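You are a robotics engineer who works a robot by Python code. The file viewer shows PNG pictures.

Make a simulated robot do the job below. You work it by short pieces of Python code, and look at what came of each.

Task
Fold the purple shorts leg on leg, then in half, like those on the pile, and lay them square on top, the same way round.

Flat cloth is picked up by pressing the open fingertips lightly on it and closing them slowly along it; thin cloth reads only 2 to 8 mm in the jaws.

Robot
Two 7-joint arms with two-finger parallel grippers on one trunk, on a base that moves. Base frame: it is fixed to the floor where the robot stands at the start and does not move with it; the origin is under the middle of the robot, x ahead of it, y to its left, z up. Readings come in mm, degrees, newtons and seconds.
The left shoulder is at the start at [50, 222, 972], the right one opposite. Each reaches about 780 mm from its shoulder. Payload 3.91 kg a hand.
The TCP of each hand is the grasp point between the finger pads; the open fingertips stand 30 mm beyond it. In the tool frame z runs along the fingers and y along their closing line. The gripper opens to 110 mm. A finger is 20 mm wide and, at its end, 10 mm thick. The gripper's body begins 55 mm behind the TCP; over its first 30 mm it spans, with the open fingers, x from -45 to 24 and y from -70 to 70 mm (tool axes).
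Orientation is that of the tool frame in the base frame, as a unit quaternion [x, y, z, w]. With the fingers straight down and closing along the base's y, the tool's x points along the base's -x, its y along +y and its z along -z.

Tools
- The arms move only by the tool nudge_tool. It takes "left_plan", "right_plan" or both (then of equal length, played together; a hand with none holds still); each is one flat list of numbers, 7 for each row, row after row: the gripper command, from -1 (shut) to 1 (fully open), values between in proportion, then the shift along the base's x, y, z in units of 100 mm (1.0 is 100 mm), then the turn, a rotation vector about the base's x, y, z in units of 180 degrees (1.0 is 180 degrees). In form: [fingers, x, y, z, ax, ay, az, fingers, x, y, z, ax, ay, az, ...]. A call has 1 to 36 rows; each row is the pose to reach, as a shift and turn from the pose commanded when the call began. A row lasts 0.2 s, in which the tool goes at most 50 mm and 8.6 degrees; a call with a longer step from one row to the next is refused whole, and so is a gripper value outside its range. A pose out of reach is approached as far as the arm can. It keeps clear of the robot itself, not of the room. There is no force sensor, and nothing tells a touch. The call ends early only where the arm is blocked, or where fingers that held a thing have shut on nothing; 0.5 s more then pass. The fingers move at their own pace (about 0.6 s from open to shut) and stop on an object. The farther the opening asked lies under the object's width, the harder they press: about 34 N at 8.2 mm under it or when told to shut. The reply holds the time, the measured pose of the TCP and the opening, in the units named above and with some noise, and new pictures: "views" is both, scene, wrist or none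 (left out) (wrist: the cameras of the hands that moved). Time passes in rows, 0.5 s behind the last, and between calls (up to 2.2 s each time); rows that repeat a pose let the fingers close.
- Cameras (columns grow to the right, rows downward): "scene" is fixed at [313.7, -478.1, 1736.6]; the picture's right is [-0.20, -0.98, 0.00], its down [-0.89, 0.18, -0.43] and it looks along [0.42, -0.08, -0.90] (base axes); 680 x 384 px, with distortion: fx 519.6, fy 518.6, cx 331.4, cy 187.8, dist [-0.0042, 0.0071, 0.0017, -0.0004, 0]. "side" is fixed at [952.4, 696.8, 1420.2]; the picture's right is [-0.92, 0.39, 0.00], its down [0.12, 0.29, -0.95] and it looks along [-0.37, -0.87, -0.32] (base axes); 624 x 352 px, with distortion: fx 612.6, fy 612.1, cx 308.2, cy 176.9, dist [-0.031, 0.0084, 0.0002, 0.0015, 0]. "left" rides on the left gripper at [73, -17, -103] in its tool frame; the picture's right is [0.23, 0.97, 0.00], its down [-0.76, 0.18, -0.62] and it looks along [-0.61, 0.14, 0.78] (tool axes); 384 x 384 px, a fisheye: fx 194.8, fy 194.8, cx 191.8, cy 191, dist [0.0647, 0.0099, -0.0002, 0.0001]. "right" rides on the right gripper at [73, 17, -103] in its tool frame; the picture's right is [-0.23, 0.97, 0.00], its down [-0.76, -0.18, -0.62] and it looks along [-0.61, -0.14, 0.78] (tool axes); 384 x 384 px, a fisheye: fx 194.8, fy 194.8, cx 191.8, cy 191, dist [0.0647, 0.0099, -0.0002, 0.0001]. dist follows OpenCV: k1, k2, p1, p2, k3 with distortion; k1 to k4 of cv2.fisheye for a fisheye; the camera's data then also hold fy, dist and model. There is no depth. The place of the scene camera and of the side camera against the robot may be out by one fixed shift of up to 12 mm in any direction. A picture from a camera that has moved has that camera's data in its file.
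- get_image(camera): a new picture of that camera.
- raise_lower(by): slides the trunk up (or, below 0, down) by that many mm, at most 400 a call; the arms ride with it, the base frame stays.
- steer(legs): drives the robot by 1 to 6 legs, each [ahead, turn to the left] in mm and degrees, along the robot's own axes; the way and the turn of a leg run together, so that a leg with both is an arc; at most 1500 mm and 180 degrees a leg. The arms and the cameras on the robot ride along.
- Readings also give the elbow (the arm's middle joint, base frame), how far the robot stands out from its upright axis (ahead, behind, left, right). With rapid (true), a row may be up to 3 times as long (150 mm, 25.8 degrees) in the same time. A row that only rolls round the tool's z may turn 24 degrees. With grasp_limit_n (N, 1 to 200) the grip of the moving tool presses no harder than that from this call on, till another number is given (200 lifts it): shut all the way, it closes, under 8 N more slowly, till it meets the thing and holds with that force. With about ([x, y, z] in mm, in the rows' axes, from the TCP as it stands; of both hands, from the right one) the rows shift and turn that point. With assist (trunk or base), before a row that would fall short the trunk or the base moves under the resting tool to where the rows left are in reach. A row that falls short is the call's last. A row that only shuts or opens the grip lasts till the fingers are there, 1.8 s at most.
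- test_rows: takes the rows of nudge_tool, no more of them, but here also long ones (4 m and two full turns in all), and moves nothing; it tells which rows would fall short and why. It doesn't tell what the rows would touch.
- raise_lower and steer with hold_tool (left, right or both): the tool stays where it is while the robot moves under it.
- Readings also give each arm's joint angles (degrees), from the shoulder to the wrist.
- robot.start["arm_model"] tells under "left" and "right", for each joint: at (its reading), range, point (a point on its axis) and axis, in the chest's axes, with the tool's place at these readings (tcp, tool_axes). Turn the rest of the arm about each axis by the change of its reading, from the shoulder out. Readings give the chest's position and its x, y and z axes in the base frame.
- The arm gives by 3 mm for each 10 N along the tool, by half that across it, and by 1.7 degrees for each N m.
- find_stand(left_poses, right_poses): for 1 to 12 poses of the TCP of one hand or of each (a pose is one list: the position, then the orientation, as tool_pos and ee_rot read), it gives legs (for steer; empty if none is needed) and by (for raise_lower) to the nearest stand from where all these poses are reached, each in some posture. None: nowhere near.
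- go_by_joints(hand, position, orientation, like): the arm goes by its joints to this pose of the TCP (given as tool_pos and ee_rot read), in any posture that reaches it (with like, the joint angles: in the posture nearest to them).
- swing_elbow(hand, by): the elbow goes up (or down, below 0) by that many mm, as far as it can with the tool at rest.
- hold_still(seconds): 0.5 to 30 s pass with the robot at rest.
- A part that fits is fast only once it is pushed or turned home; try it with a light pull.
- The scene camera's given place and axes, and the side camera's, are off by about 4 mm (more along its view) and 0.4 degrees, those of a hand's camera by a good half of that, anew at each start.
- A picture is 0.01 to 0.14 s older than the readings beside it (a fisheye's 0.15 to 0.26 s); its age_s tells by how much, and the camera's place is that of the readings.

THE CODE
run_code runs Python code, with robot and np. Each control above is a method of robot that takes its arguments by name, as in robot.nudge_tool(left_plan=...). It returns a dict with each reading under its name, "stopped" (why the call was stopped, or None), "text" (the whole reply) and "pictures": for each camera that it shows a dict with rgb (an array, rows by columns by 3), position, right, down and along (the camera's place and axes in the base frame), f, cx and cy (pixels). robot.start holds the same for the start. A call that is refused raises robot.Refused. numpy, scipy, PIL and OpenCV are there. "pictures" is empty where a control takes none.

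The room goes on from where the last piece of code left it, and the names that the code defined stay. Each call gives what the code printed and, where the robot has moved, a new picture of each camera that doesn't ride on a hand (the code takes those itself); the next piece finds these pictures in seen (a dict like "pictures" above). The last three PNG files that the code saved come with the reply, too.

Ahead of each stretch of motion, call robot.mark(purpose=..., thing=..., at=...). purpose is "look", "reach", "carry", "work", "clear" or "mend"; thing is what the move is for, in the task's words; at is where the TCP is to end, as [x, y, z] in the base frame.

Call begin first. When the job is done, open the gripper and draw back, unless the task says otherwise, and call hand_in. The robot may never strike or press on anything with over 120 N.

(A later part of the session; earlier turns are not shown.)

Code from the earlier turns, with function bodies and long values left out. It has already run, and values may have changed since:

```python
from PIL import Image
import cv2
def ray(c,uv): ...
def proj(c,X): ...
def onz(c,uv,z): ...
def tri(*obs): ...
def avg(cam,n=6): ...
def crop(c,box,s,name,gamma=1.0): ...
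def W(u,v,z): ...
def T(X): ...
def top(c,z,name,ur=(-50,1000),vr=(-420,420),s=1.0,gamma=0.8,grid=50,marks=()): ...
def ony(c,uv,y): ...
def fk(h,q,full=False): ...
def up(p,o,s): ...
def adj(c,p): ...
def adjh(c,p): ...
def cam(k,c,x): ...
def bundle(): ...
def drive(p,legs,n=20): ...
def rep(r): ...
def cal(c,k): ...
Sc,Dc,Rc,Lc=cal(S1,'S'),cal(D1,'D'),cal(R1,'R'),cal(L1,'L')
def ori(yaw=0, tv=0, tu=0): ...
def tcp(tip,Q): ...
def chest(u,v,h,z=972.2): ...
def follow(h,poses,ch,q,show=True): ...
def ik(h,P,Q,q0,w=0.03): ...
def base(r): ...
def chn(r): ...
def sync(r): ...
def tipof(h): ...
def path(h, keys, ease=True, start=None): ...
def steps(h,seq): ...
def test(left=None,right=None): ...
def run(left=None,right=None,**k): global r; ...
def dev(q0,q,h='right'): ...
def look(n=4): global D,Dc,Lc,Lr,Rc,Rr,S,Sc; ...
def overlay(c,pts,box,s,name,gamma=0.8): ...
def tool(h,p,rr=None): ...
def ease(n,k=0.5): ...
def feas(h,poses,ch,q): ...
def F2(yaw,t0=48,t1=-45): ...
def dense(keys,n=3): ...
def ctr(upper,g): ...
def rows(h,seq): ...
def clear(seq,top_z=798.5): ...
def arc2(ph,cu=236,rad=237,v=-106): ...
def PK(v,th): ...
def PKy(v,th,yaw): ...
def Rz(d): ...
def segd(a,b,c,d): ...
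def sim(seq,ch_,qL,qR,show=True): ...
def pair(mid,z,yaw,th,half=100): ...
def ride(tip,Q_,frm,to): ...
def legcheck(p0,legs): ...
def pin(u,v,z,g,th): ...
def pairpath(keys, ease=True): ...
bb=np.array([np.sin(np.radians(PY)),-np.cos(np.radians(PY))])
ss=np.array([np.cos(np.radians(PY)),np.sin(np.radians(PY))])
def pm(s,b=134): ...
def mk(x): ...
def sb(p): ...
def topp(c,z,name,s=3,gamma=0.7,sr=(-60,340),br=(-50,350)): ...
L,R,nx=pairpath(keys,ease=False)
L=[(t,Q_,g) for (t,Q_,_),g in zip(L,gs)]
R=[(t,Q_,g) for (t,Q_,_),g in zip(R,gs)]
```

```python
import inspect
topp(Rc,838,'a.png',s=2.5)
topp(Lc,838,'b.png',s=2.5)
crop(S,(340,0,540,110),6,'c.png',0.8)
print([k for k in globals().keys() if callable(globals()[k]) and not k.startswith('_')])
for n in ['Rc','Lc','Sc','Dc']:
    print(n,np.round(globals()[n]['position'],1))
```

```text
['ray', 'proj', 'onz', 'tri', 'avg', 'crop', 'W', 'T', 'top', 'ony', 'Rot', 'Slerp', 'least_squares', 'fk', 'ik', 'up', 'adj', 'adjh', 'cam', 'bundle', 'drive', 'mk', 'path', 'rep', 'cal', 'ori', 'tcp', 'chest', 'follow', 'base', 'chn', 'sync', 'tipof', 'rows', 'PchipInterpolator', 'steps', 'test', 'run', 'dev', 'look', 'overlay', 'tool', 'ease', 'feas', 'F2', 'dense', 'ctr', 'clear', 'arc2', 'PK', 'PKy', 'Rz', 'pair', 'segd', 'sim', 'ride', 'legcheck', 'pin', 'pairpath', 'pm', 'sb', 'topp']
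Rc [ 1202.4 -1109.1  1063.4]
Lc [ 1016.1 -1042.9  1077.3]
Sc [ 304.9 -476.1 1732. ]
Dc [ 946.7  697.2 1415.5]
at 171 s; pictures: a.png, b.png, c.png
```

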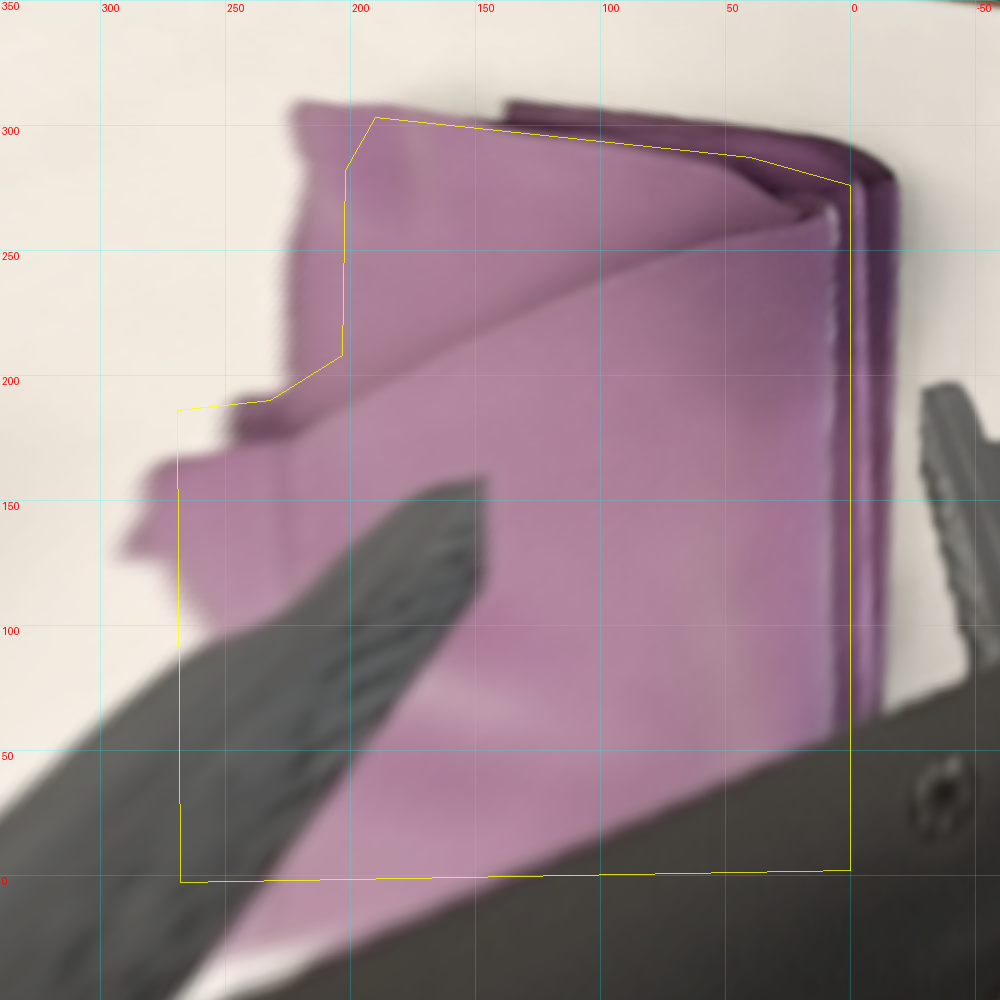

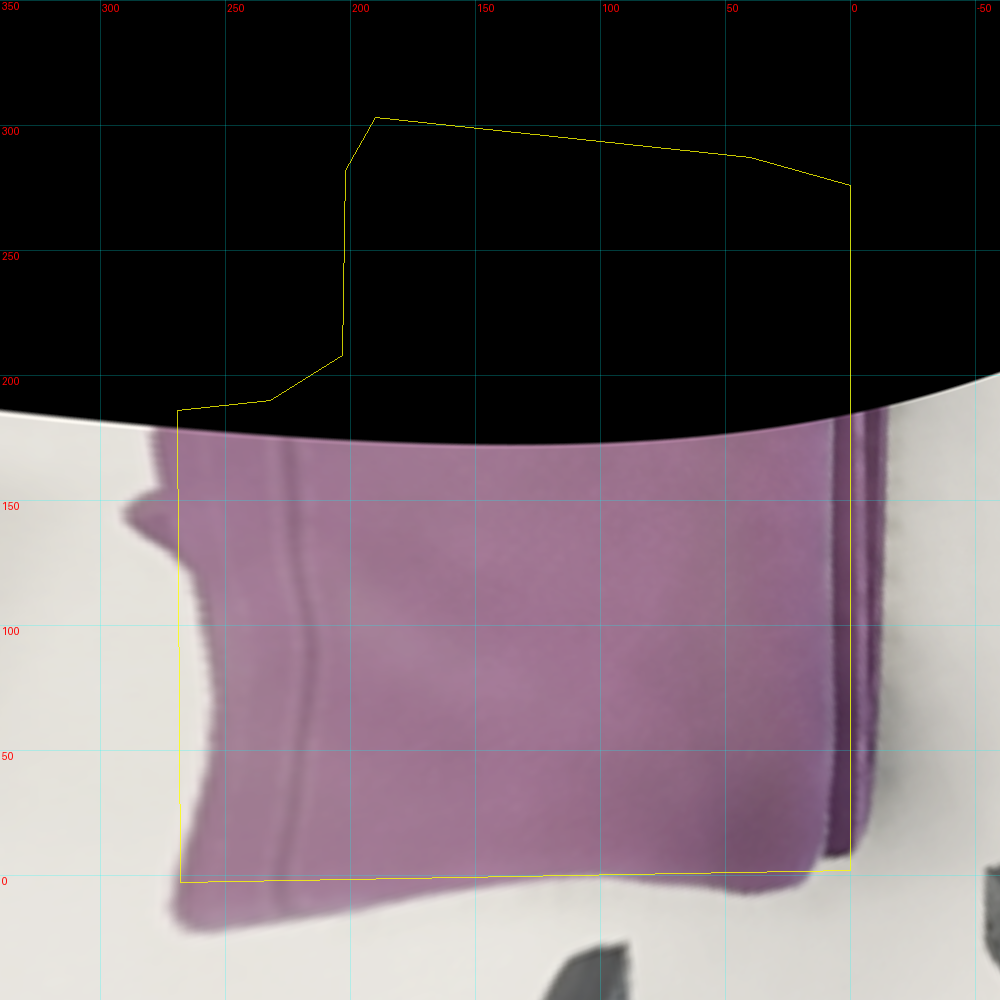

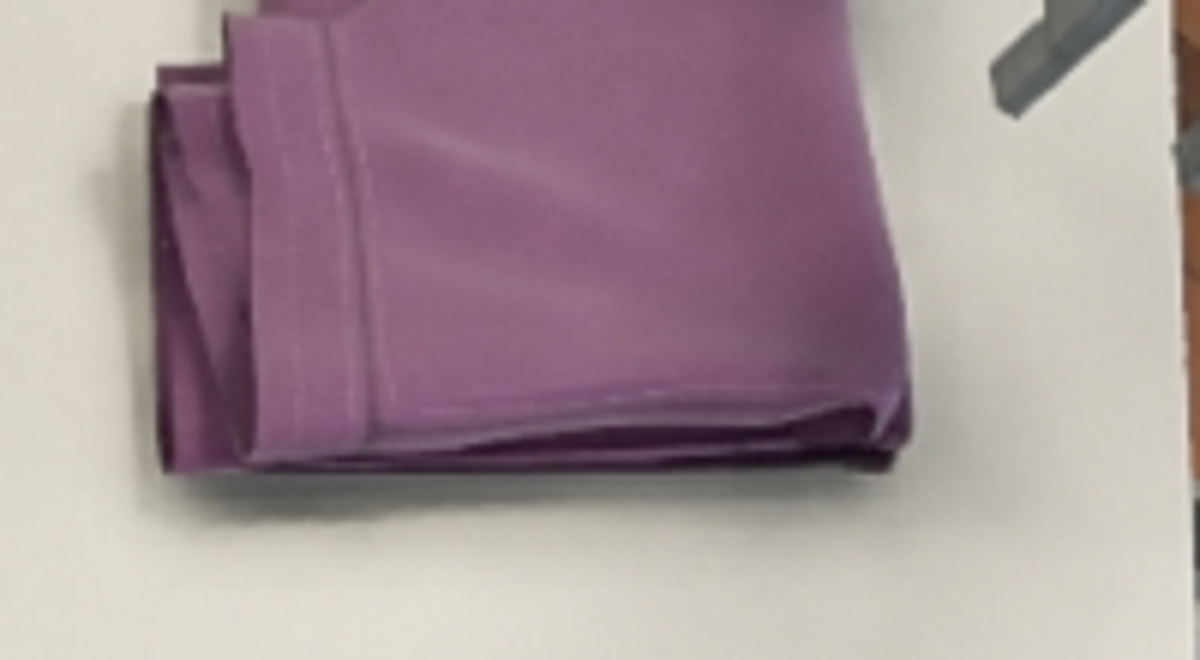

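```python
def tr(*obs):
    A=np.zeros((3,3));b=np.zeros(3);rs=[]
    for c,px in obs:
        d=ray(c,*px) if ray.__code__.co_argcount==3 else ray(c,px)
        if isinstance(d,tuple): d=d[1]
        d=np.array(d);d=d/np.linalg.norm(d);o=np.array(c['position'])
        M=np.eye(3)-np.outer(d,d);A+=M;b+=M@o;rs.append((M,o))
    X=np.linalg.solve(A,b)
    t=T(X)
    return np.round(sb(np.array(t[:2])),1),round(X[2],1),[round(np.linalg.norm(M@(X-o)),1) for M,o in rs]
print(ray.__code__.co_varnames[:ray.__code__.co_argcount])
# top waistband outer corner
print('top wb outer',tr((Sc,(340+228/6,15/6)),(Rc,(303/3,463/3))))
# inner waistband curl tip
print('inner tip',tr((Sc,(340+155/6,92/6)),(Rc,(312/3,503/3)),(Lc,(226/3,66/3))))
# waistband centre-fold corner
print('wb centre',tr((Sc,(340+255/6,440/6)),(Lc,(238/3,318/3)),(Dc,(445/7,150+560/7))))
# nose corner at centre fold
print('nose centre',tr((Sc,(340+880/6,400/6)),(Lc,(570/3,418/3)),(Dc,(503/7,150+337/7))))
crop(D,(0,185,90,270),12,'c.png',0.7)
```

```text
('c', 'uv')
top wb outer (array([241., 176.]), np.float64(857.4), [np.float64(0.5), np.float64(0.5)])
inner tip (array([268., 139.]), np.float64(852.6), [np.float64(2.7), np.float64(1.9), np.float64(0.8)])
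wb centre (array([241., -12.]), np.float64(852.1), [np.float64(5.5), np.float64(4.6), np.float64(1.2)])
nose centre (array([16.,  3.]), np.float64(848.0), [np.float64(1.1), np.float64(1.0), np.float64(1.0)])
at 171 s; pictures: c.png
```

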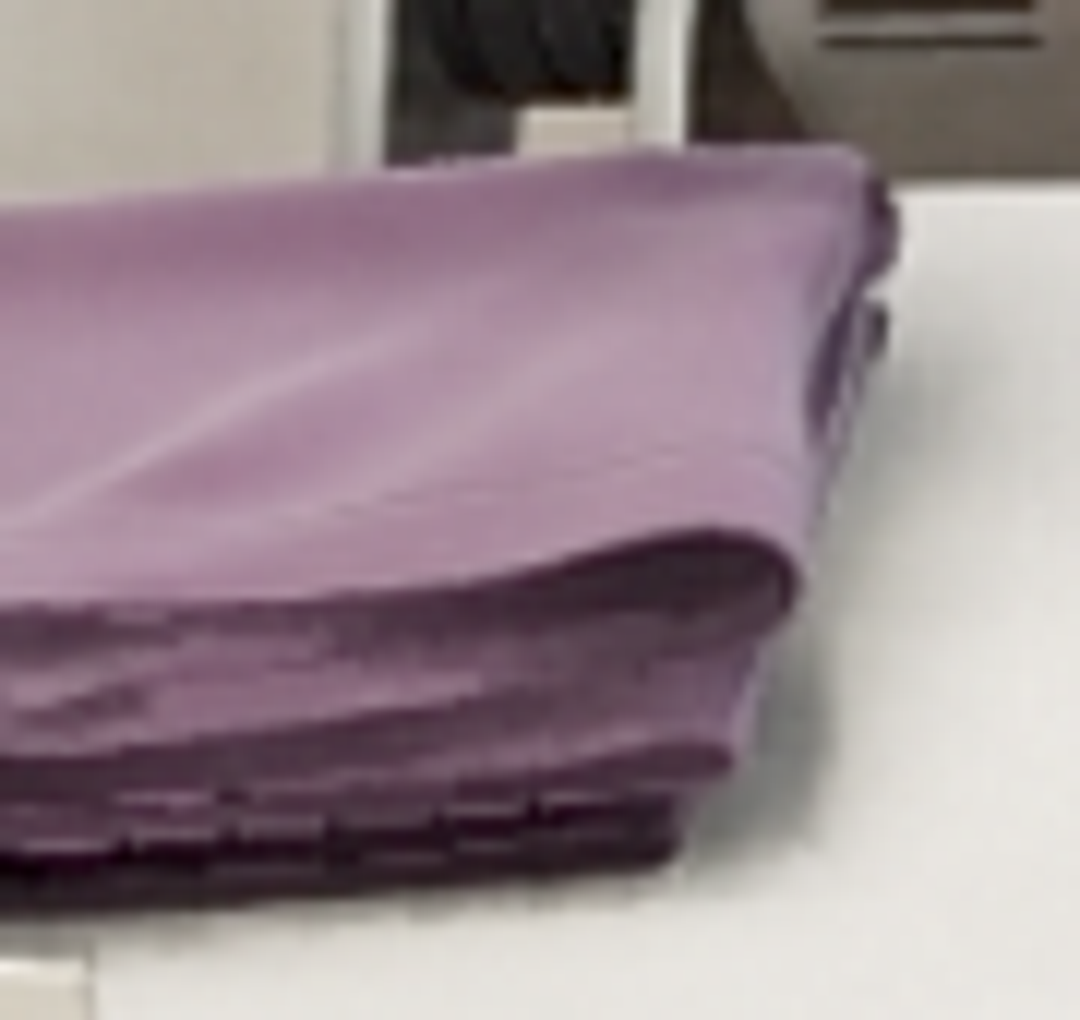

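```python
look(12)
def enh(c,box,s,name,lo=30,hi=200):
    im=c['rgb'][box[1]:box[3],box[0]:box[2]].astype(np.float32)
    im=cv2.resize(im,None,fx=s,fy=s,interpolation=cv2.INTER_LANCZOS4)
    bl=cv2.GaussianBlur(im,(0,0),s*1.2); im=im+0.8*(im-bl)
    im=np.clip((im-lo)/(hi-lo),0,1)*255
    Image.fromarray(im.astype(np.uint8)).save(name)
import cv2
enh(S,(355,0,415,60),16,'a.png')
enh(Rr,(85,125,145,190),15,'b.png')
enh(Lr,(60,0,120,60),15,'c.png')
for px in [(243,68),(255,72),(283,17)]:
    X=onz(Sc,px,805); print('sign',np.round(sb(np.array(T(X)[:2]))))
print(np.round(pm(0,0),1),np.round(pm(268,150),1))
```

```text
sign [[542.  34.]]
sign [[515.  23.]]
sign [[459. 183.]]
[ 578. -240.] [690.2  45.9]
at 171 s; pictures: a.png, b.png, c.png
```

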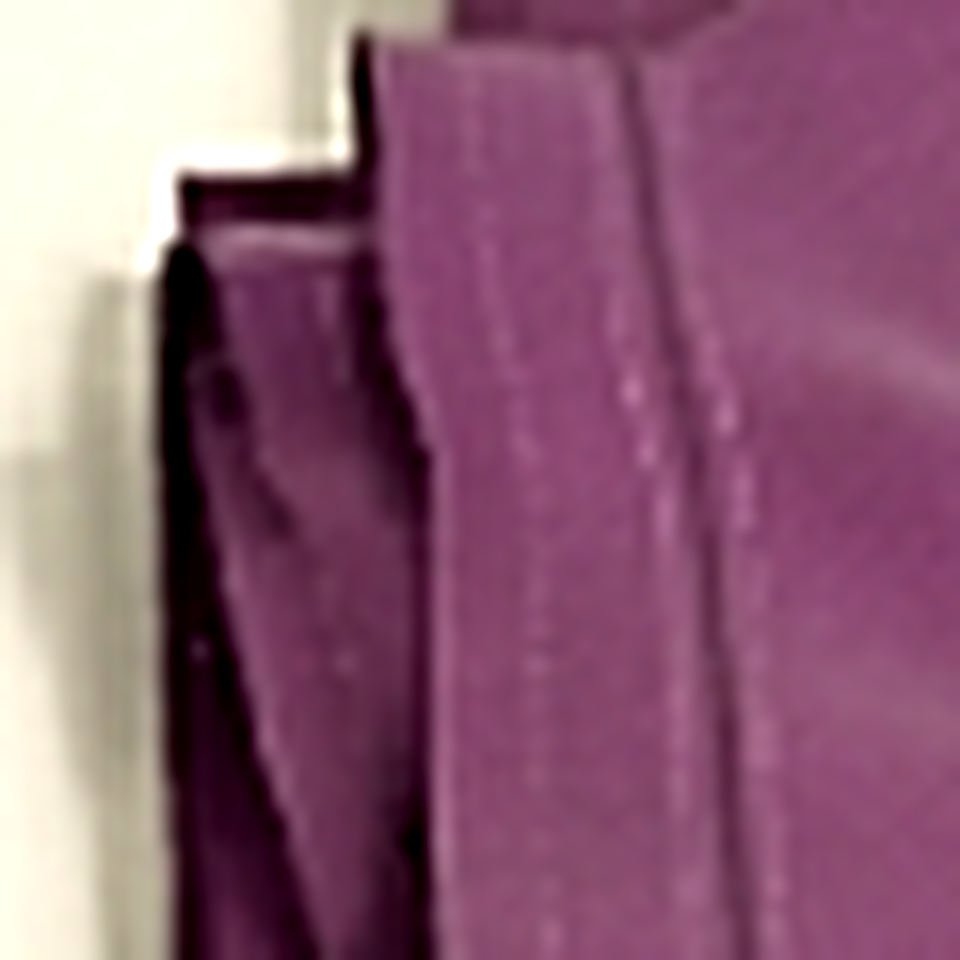

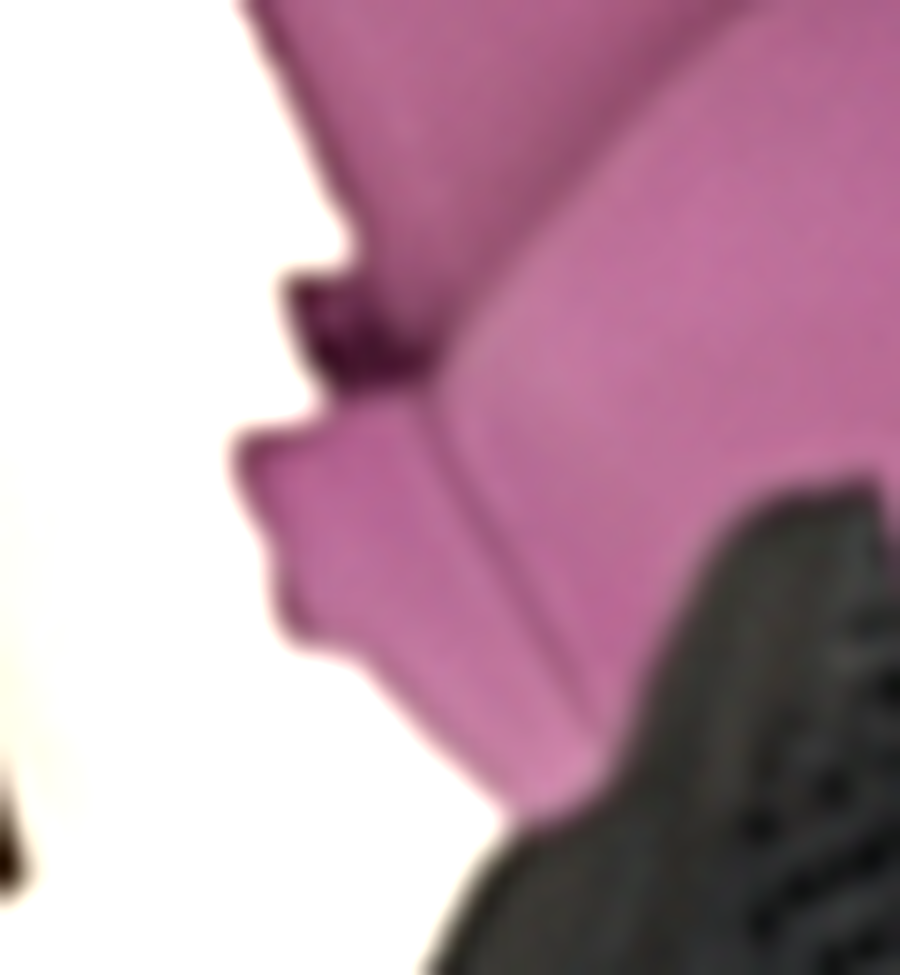

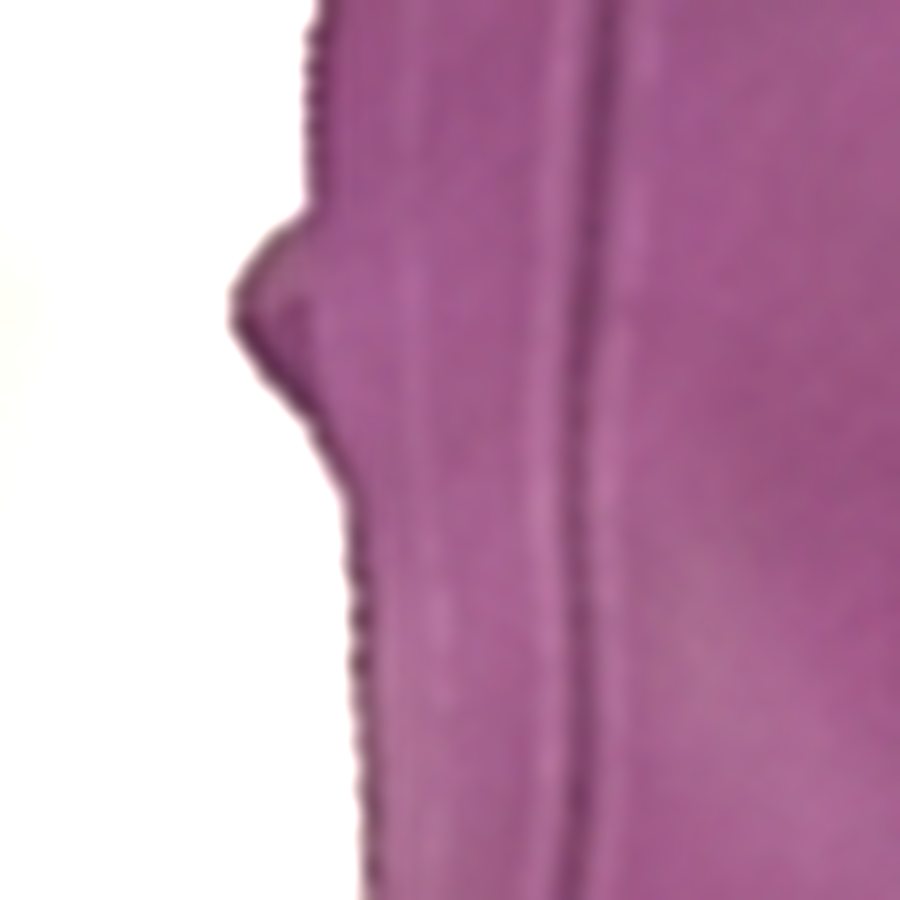

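```python
print(type(R[-1][1])); Qn=R[-1][1]
print(np.round(Qn.as_matrix() if hasattr(Qn,'as_matrix') else Qn,2))
print(tipof('right'))
print(W(0,0,800),W(100,0,800),W(0,100,800))
print(ss,bb)
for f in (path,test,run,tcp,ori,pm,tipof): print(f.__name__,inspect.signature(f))
```

```text
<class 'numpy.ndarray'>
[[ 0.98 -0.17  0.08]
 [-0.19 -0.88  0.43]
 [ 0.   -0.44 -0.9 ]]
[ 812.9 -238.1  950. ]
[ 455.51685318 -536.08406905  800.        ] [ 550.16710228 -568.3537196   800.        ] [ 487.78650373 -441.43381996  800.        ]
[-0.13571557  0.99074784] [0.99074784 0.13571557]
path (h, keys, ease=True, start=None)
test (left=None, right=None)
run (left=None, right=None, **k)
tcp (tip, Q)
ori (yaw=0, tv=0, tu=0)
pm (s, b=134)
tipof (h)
at 171 s; pictures: none, as the robot has not moved
```

```python
def dirb(uv): return np.array(W(uv[0],uv[1],0))-np.array(W(0,0,0))
Bb,Bs,Bz=dirb(bb),dirb(ss),np.array([0,0,1.])
def Qp(yaw,tb,ts):
    z=Bb*np.tan(np.radians(tb))+Bs*np.tan(np.radians(ts))-Bz; z/=np.linalg.norm(z)
    x=Bb*np.cos(np.radians(yaw))+Bs*np.sin(np.radians(yaw)); x=x-z*(x@z); x/=np.linalg.norm(x)
    return np.c_[x,np.cross(z,x),z]
def pt(s,b,z): return np.r_[pm(s,b),z]
print(np.round(Qp(0,0,26),2))
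def campos(tip,Q):
    X=np.array(W(*tip))+Q@np.array([73,17,-133.]); t=T(X); return np.round(np.r_[sb(np.array(t[:2])),X[2]])
for (s,b,z,yaw,tb,ts) in [(290,185,880,45,-20,0),(290,185,880,45,-20,10),(300,170,875,60,-15,0),(280,185,880,35,-25,5)]:
    Q=Qp(yaw,tb,ts);tip=pt(s,b,z)
    R=path('right',[(7,pt(130,215,940),Qp(yaw/2,tb/2,(26+ts)/2),70),(15,tip,Q,70)])
    print((s,b,z,yaw,tb,ts),campos(tip,Q)); test(None,R)
```

```text
[[ 0.98 -0.17  0.08]
 [-0.19 -0.88  0.43]
 [-0.   -0.44 -0.9 ]]
(290, 185, 880, 45, -20, 0) [332. 289. 984.]
{'right': (np.float64(27.3), np.float64(4.5))}
right hand would fall short: row 11, 12, 13, 14, 15 (row 11: joint 4 at its end (1 is at the shoulder); short by 12.0 mm and 2.0 degrees; no clear posture reaches the last pose from here; it does with the base 200.0 mm ahead and 0.0 to the left; with assist the robot looks for a place from which the rows are in reach)
(290, 185, 880, 45, -20, 10) [311. 290. 989.]
{'right': (np.float64(26.9), np.float64(4.1))}
right hand would fall short: row 12, 13, 14, 15 (row 12: the arm is stretched; short by 9.0 mm and 1.0 degrees; no clear posture reaches the last pose from here; it does with the base 200.0 mm ahead and 0.0 to the left; with assist the robot looks for a place from which the rows are in reach)
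(300, 170, 875, 60, -15, 0) [355. 253. 990.]
{'right': (np.float64(28.0), np.float64(5.4))}
right hand would fall short: row 11, 12, 13, 14, 15 (row 11: the arm is stretched; short by 17.0 mm and 3.0 degrees; no clear posture reaches the last pose from here; it does with the base 200.0 mm ahead and 0.0 to the left; with assist the robot looks for a place from which the rows are in reach)
(280, 185, 880, 35, -25, 5) [302. 303. 974.]
{'right': (np.float64(26.5), np.float64(3.8))}
right hand would fall short: row 12, 13, 14, 15 (row 12: the arm is stretched; short by 17.0 mm and 2.0 degrees; no clear posture reaches the last pose from here; it does with the base 200.0 mm ahead and 0.0 to the left; with assist the robot looks for a place from which the rows are in reach)
at 171 s; pictures: scene, side
```

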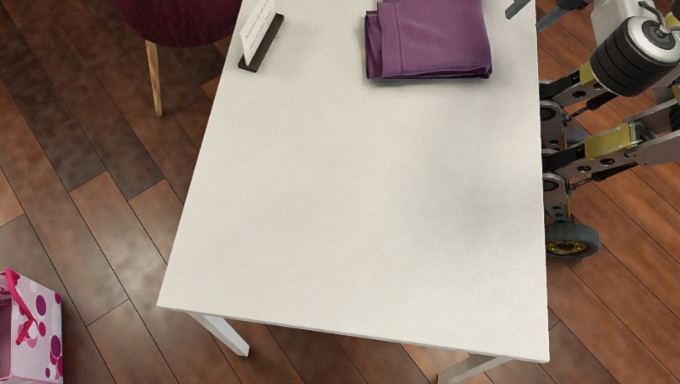

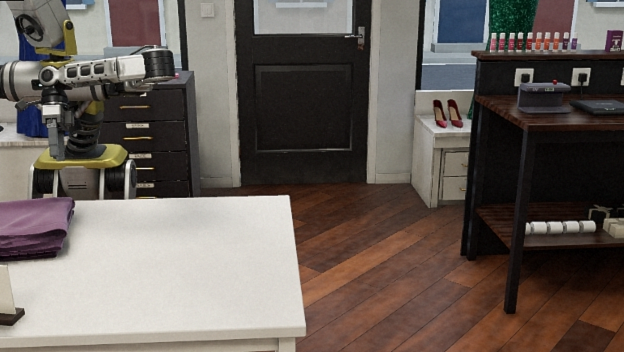

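```python
for (s,b,z,yaw,tb,ts) in [(270,185,880,30,-20,35),(290,185,880,45,-20,40),(262,130,845,0,0,35),(262,130,845,0,0,25),(300,180,870,20,-30,50),(262,180,835,0,0,30)]:
    Q=Qp(yaw,tb,ts);tip=pt(s,b,z)
    R=path('right',[(7,pt(130,215,940),Qp(yaw/2,tb/2,(26+ts)/2),70),(15,tip,Q,70)])
    print((s,b,z,yaw,tb,ts),campos(tip,Q)); test(None,R)
```

```text
(270, 185, 880, 30, -20, 35) [221. 293. 975.]
{'right': (np.float64(25.0), np.float64(2.8))}
every row is in reach
(290, 185, 880, 45, -20, 40) [240. 288. 981.]
{'right': (np.float64(25.7), np.float64(3.8))}
every row is in reach
(262, 130, 845, 0, 0, 35) [172. 203. 944.]
{'right': (np.float64(26.1), np.float64(0.8))}
every row is in reach
(262, 130, 845, 0, 0, 25) [190. 203. 958.]
{'right': (np.float64(26.2), np.float64(0.1))}
right hand would fall short: row 15 (row 15: the arm is stretched; short by 7.0 mm and 0.0 degrees; no clear posture reaches the last pose from here; it does with the base 100.0 mm ahead and 0.0 to the left; it does with the tool turned by [29.0, -6.0, 0.0] degrees about the base axes; with assist the robot looks for a place from which the rows are in reach)
(300, 180, 870, 20, -30, 50) [224. 297. 933.]
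{'right': (np.float64(26.6), np.float64(3.3))}
every row is in reach
(262, 180, 835, 0, 0, 30) [181. 253. 942.]
{'right': (np.float64(25.0), np.float64(0.3))}
every row is in reach
at 171 s; pictures: scene, side
```

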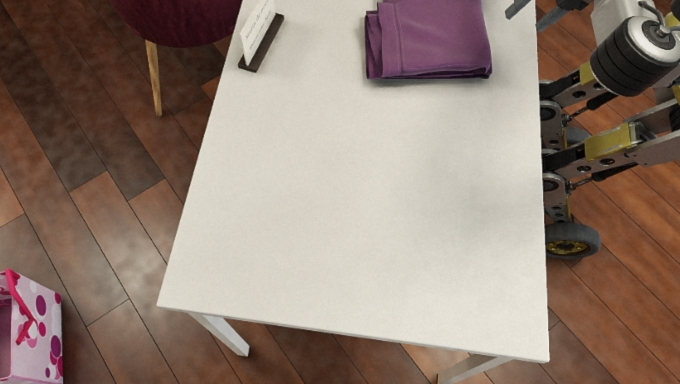

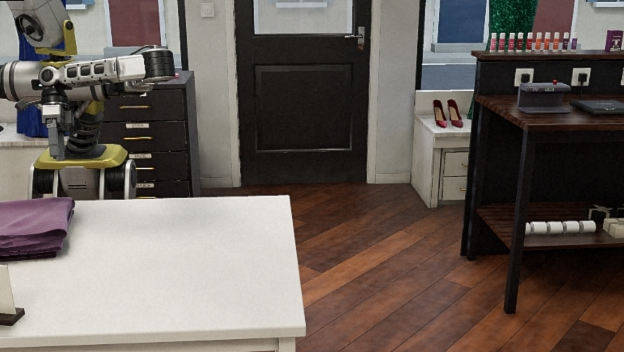

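```python
s,b,z,yaw,tb,ts=(296,185,888,45,-22,42)
Q=Qp(yaw,tb,ts);tip=pt(s,b,z)
R=path('right',[(7,pt(130,212,940),Qp(yaw/2,tb/2,(26+ts)/2),70),(15,tip,Q,70)])
print(campos(tip,Q)); test(None,R)
for sg in (1,-1):
    X=np.array(W(*tip))+Q[:,1]*sg*45; print(np.round(np.r_[sb(np.array(T(X)[:2])),X[2]]))
```

```text
[243. 291. 985.]
{'right': (np.float64(26.1), np.float64(3.8))}
every row is in reach
[273. 208. 857.]
[319. 162. 919.]
at 171 s; pictures: scene, side
```

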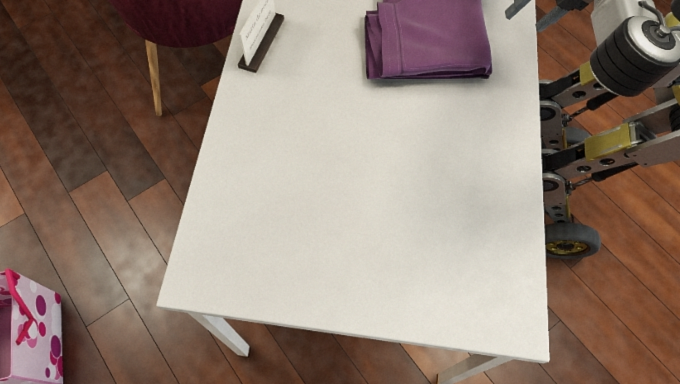

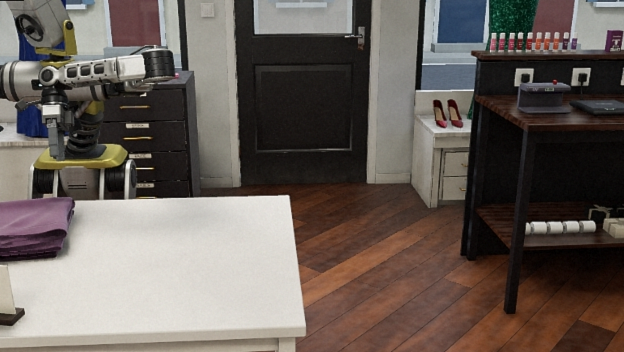

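```python
from PIL import ImageDraw
Q0=Qp(0,0,26); X0=np.array(W(*tipof('right')))
def predict(tip,Q):
    c=dict(Rc); M=Q@Q0.T
    c['position']=np.array(W(*tip))+M@(np.array(Rc['position'])-X0)
    for k in ('right','down','along'): c[k]=M@np.array(Rc[k])
    return c
im=Image.fromarray(Rr['rgb'].astype(np.uint8)).resize((1152,1152)); dr=ImageDraw.Draw(im)
cands=[(296,185,888,45,-22,42),(296,195,888,20,-22,42),(290,205,885,10,-20,40),(280,200,880,20,-25,35),(285,210,880,25,-20,38)]
for i,(s,b,z,yaw,tb,ts) in enumerate(cands):
    Q=Qp(yaw,tb,ts);tip=pt(s,b,z); c=predict(tip,Q)
    P=[np.array(proj(c,np.array(W(*pt(*p))))).ravel()[:2]*3 for p in [(241,100,840),(268,100,835),(268,139,852),(268,170,825),(241,170,825)]]
    dr.line([tuple(p) for p in P],fill=['red','blue','green','yellow','cyan'][i],width=3); print(i,campos(tip,Q))
im.save('a.png')
```

```text
0 [243. 291. 985.]
1 [227. 305. 968.]
2 [215. 313. 963.]
3 [228. 317. 962.]
4 [225. 318. 970.]
at 171 s; pictures: a.png
```

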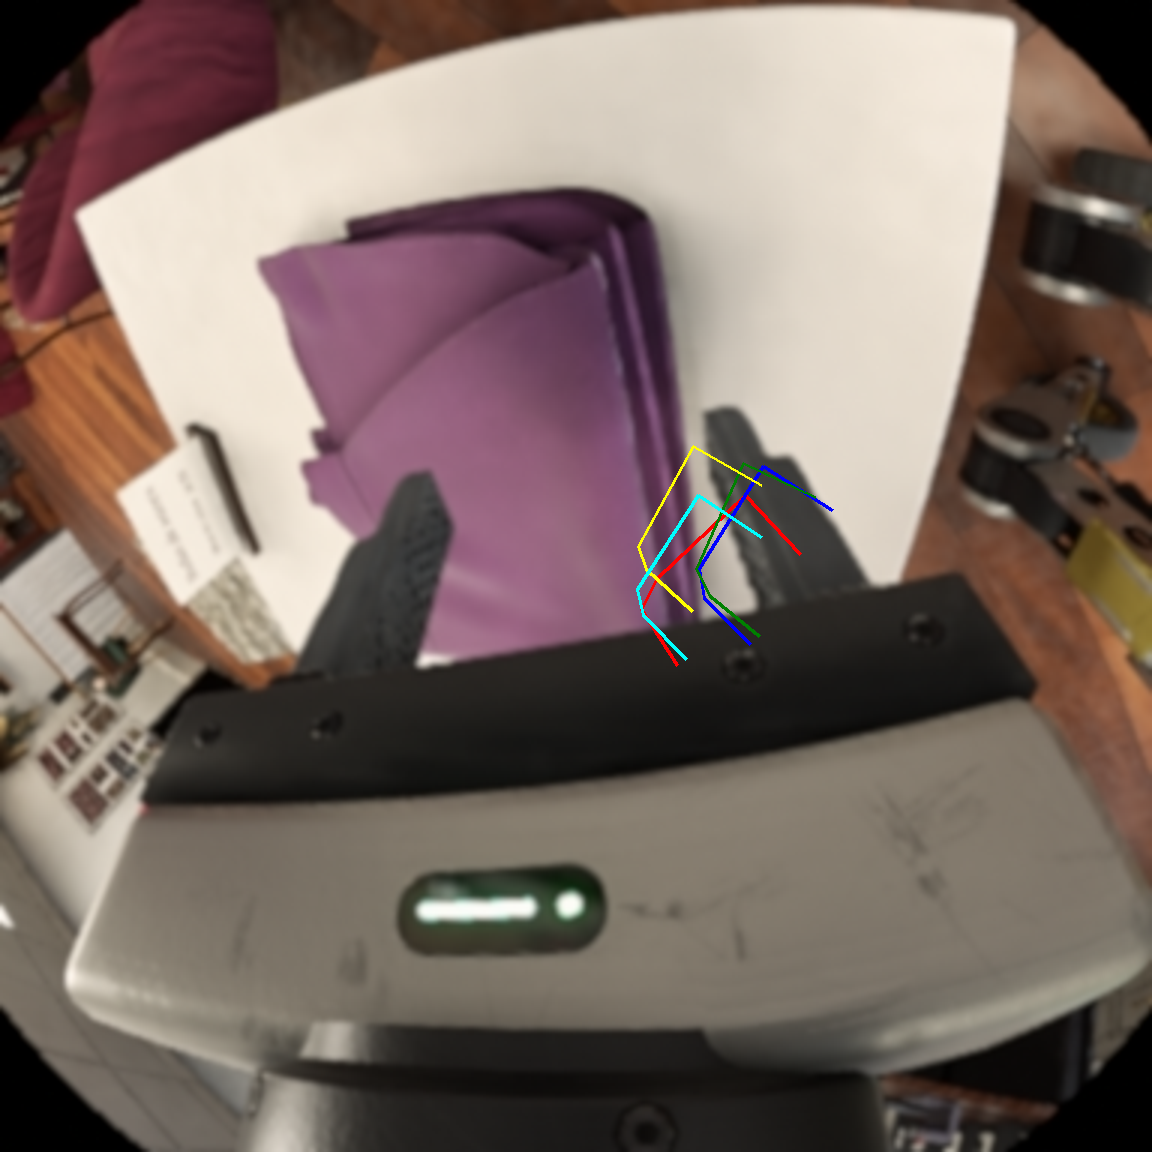

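```python
s,b,z,yaw,tb,ts=(300,155,872,45,-22,42)
Q=Qp(yaw,tb,ts);tip=pt(s,b,z)
R=path('right',[(7,pt(135,200,935),Qp(yaw/2,tb/2,(26+ts)/2),30),(15,tip,Q,0)])
print(campos(tip,Q)); test(None,R)
c=predict(tip,Q)
print([np.round(np.array(proj(c,np.array(W(*pt(*p))))).ravel()[:2]*3) for p in [(241,100,840),(268,100,835),(268,139,852),(268,170,825),(241,170,825)]])
print([np.round(np.r_[sb(r[0][:2]),r[0][2]]) for r in R])
```

```text
[247. 261. 969.]
{'right': (np.float64(27.0), np.float64(3.8))}
every row is in reach
[array([697., 663.]), array([655., 598.]), array([677., 558.]), array([782., 459.]), array([849., 529.])]
[array([-13., 230., 950.]), array([  7., 226., 949.]), array([ 29., 222., 948.]), array([ 54., 217., 946.]), array([ 80., 212., 943.]), array([106., 207., 939.]), array([133., 201., 935.]), array([159., 194., 930.]), array([185., 188., 924.]), array([209., 182., 916.]), array([232., 175., 906.]), array([253., 169., 897.]), array([271., 164., 888.]), array([287., 159., 879.]), array([300., 155., 872.])]
at 171 s; pictures: scene, side
```

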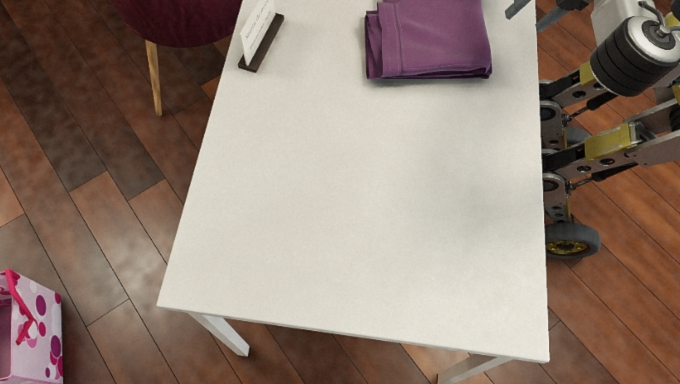

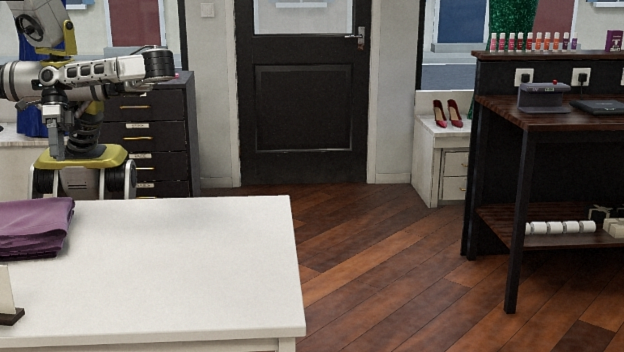

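```python
robot.mark(purpose='look',thing='curled waistband corner of the purple shorts',at=[float(x) for x in np.array(W(*tip))-30*Q[:,2]])
run(None,R)
look(8)
crop(Rr,(0,0,384,384),3,'a.png')
enh(Rr,(195,130,305,230),10,'b.png',10,220)
```

```text
right tip [691.   78.9 871.6] cmd [690.9  78.3 872. ] ang err 0.2 open 0.0 [82.5, 3.3, -91.3, 38.1, 84.2, -38.4, -101.4]
t 174.0 stopped None chest z 1103.2 ["right joints allow a turn about the tool's z of: [270.0, -70.0]"]
at 174 s; pictures: scene, side, a.png, b.png
```

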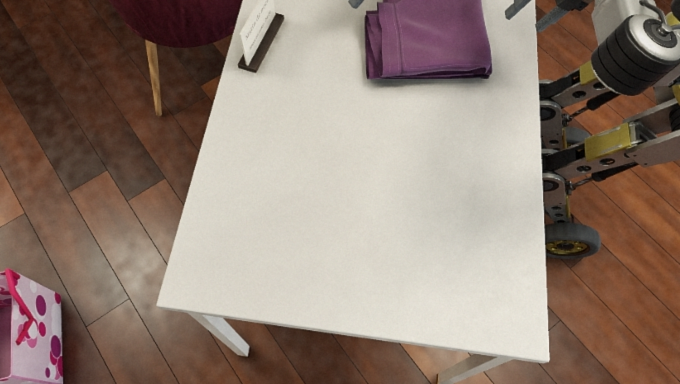

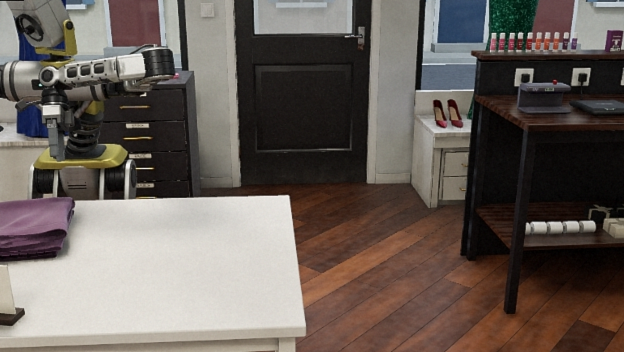

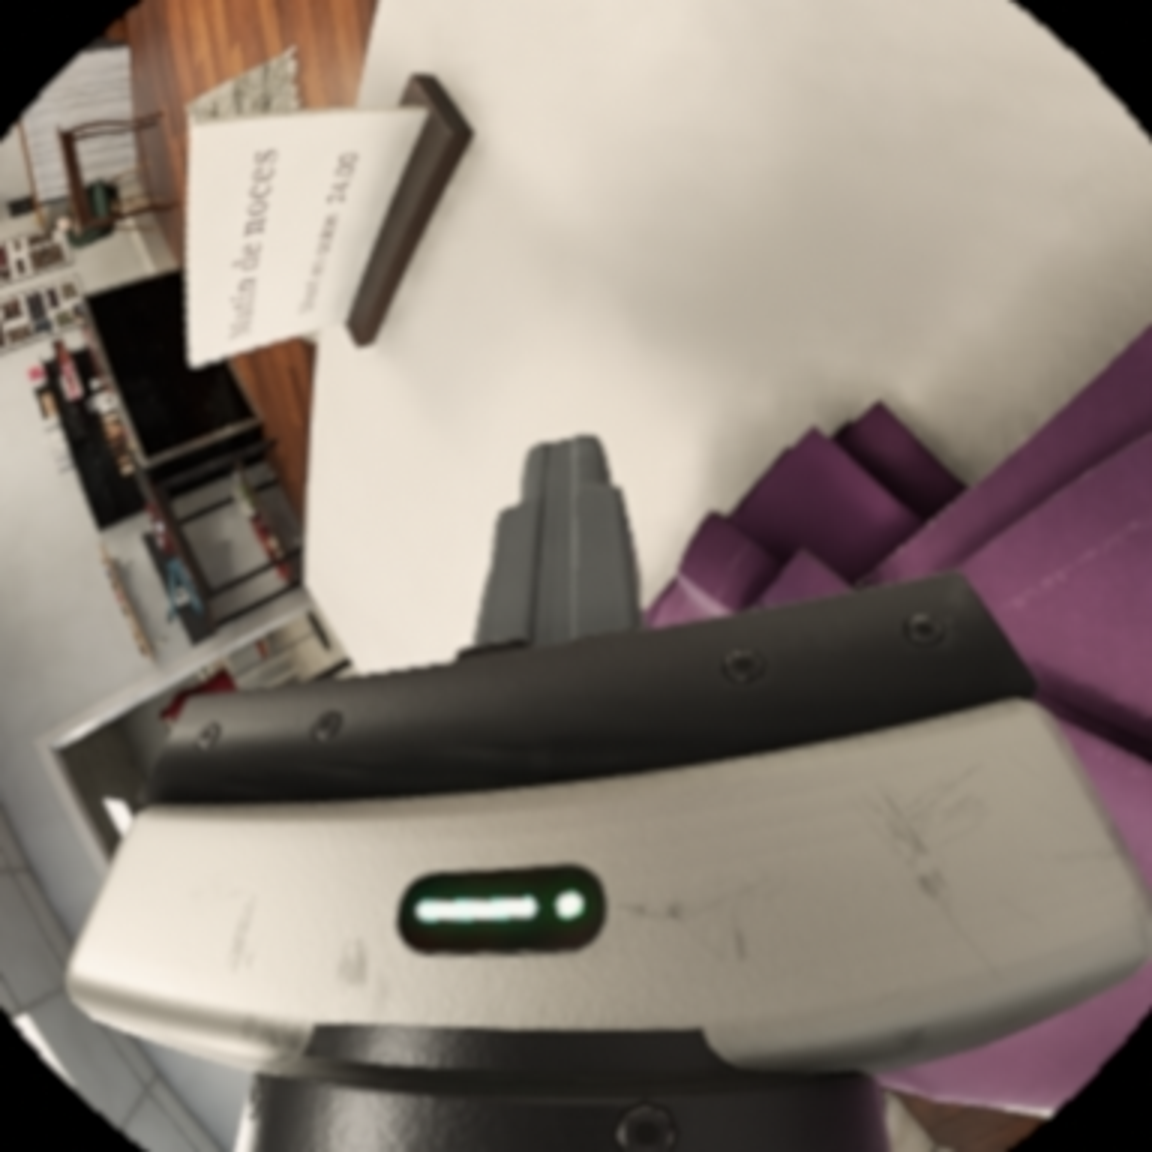

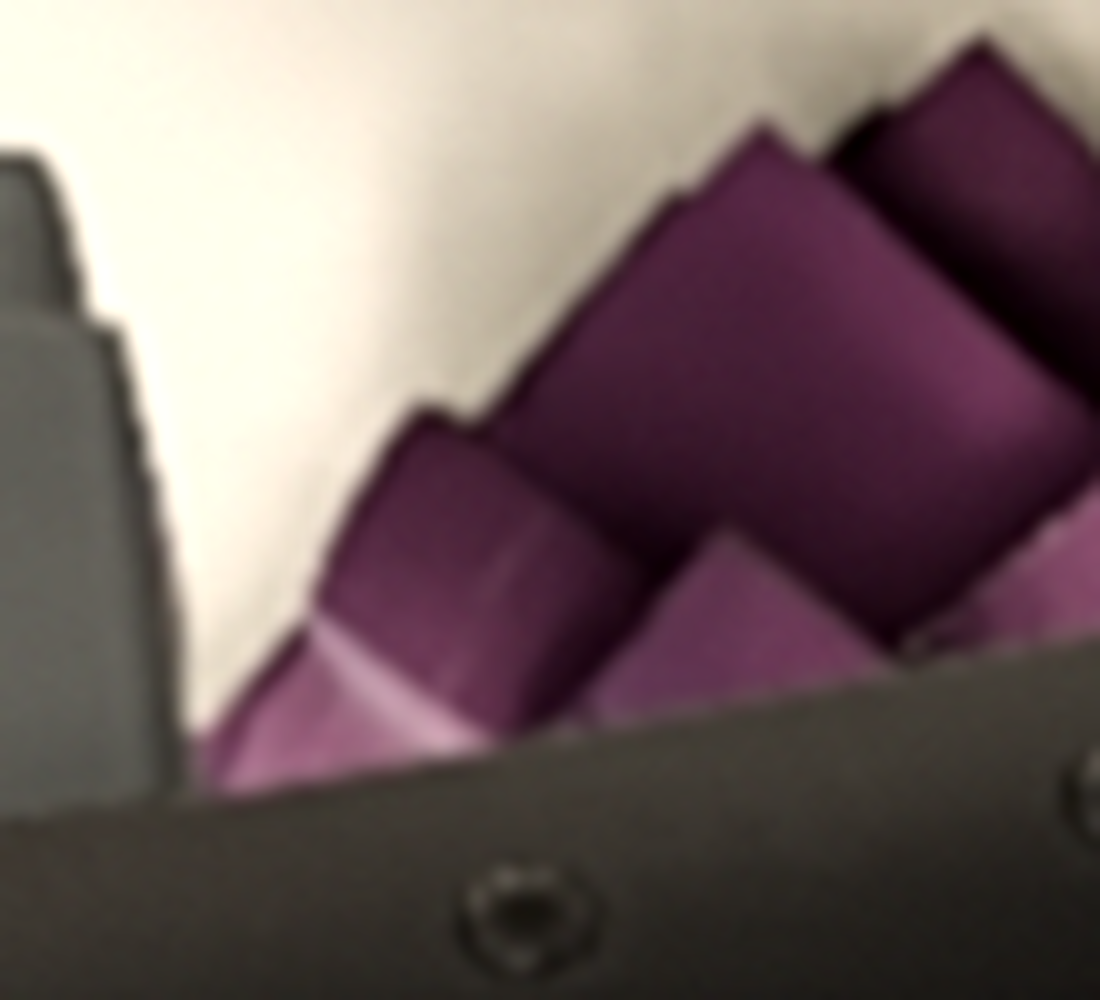

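```python
look(20)
enh(D,(0,222,48,266),22,'a.png',15,170)
enh(S,(358,4,394,44),26,'b.png',20,170)
for p in [(268,139,852),(262,140,835),(250,110,838),(250,100,835),(241,100,840),(255,60,832),(241,176,857),(266,150,840)]:
    X=np.array(W(*pt(*p)))
    print(p,np.round((np.array(proj(Dc,X)).ravel()[:2]+.5-[0,222])*22),np.round((np.array(proj(Sc,X)).ravel()[:2]+.5-[358,4])*26),np.round((np.array(proj(Rc,X)).ravel()[:2]+.5-[195,130])*10))
```

```text
(268, 139, 852) [-180.  411.] [227. 338.] [297. 573.]
(262, 140, 835) [-147.  540.] [285. 471.] [457. 538.]
(250, 110, 838) [189. 441.] [439. 713.] [369. 803.]
(250, 100, 835) [296. 459.] [440. 828.] [340. 832.]
(241, 100, 840) [309. 379.] [550. 787.] [369. 921.]
(255, 60, 832) [698. 473.] [ 397. 1220.] [174. 932.]
(241, 176, 857) [-501.  289.] [530. -29.] [751. 600.]
(266, 150, 840) [-270.  520.] [238. 342.] [453. 463.]
at 174 s; pictures: a.png, b.png
```

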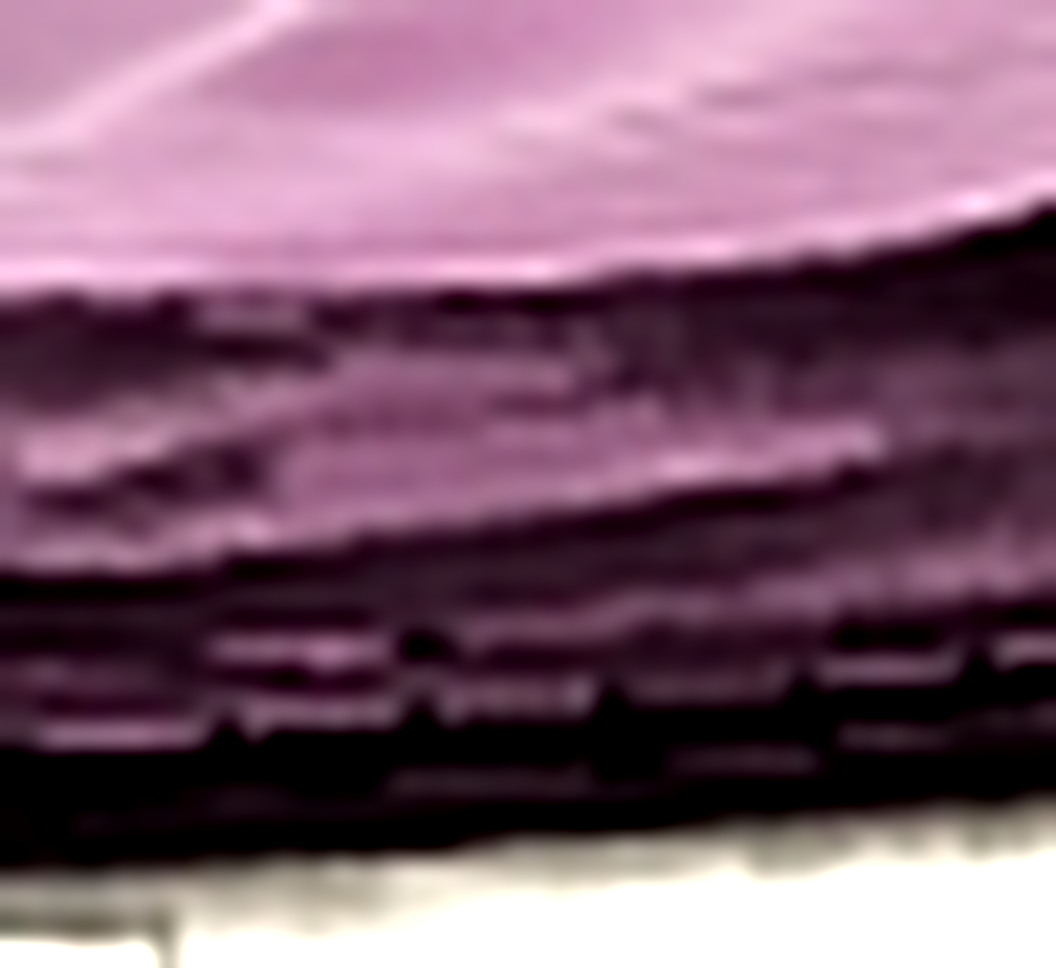

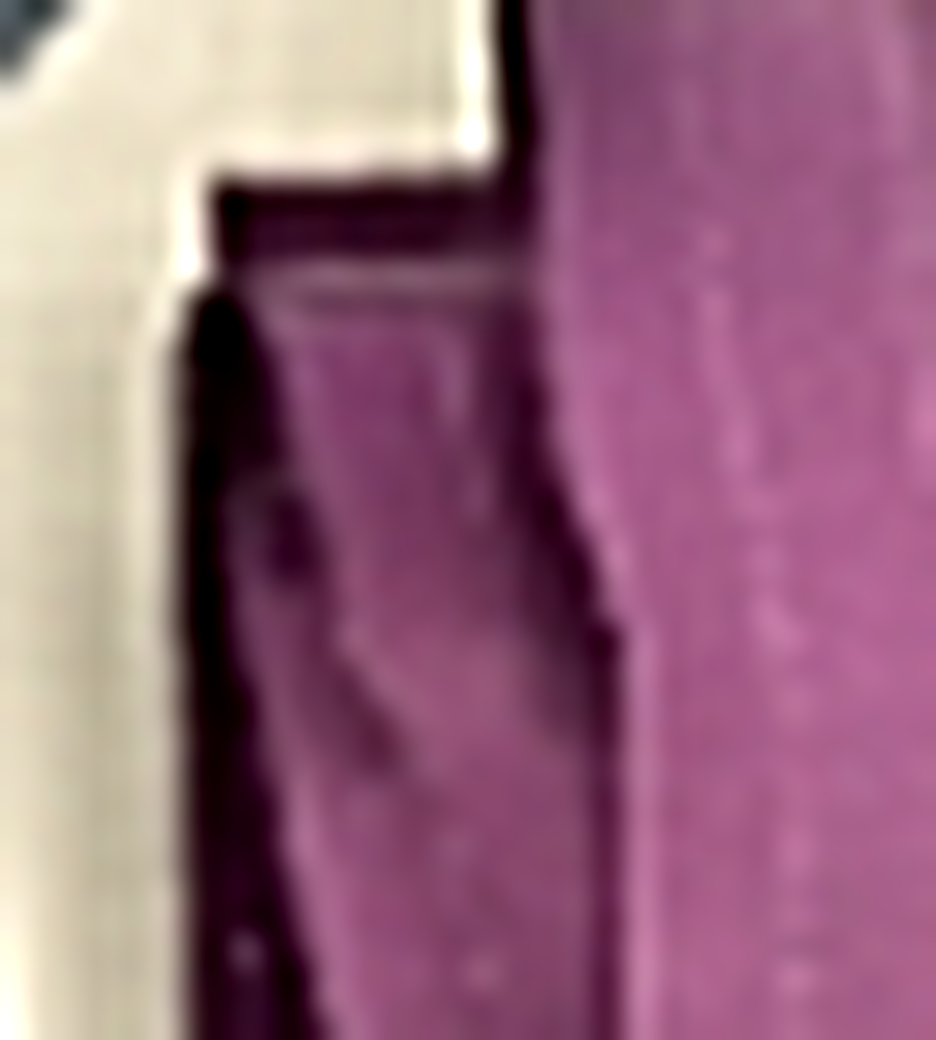

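```python
for (s,b,z,yaw,tb,ts) in [(268,85,836,15,-12,38),(268,85,836,0,0,38),(268,85,836,0,0,42),(275,85,862,15,-12,38),(268,85,836,0,10,42),(268,85,836,10,-10,35)]:
    Q=Qp(yaw,tb,ts);tip=pt(s,b,z)
    Rt=path('right',[(7,tip,Q,0)])
    c=predict(tip,Q)
    print((s,b,z,yaw,tb,ts),campos(tip,Q),[np.round(np.array(proj(c,np.array(W(*pt(*p))))).ravel()[:2]*3) for p in [(241,100,840),(257,115,845),(268,139,852)]]); test(None,Rt)
enh(Rr,(290,100,384,290),6,'a.png',10,200)
```

```text
(268, 85, 836, 15, -12, 38) [193. 181. 929.] [array([1415., 1581.]), array([1490., 1604.]), array([1609., 1650.])]
{'right': (np.float64(14.9), np.float64(4.0))}
every row is in reach
(268, 85, 836, 0, 0, 38) [173. 158. 930.] [array([1447., 1582.]), array([1511., 1598.]), array([1629., 1634.])]
{'right': (np.float64(15.6), np.float64(6.4))}
every row is in reach
(268, 85, 836, 0, 0, 42) [166. 158. 923.] [array([1445., 1589.]), array([1510., 1600.]), array([1630., 1633.])]
{'right': (np.float64(15.8), np.float64(6.3))}
every row is in reach
(275, 85, 862, 15, -12, 38) [201. 181. 955.] [array([1435., 1490.]), array([1506., 1503.]), array([1616., 1534.])]
{'right': (np.float64(13.3), np.float64(4.0))}
every row is in reach
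(268, 85, 836, 0, 10, 42) [161. 140. 930.] [array([1458., 1583.]), array([1522., 1584.]), array([1644., 1598.])]
{'right': (np.float64(16.4), np.float64(6.9))}
every row is in reach
(268, 85, 836, 10, -10, 35) [193. 178. 931.] [array([1424., 1576.]), array([1495., 1603.]), array([1611., 1653.])]
{'right': (np.float64(14.8), np.float64(4.8))}
every row is in reach
at 174 s; pictures: scene, side, a.png
```

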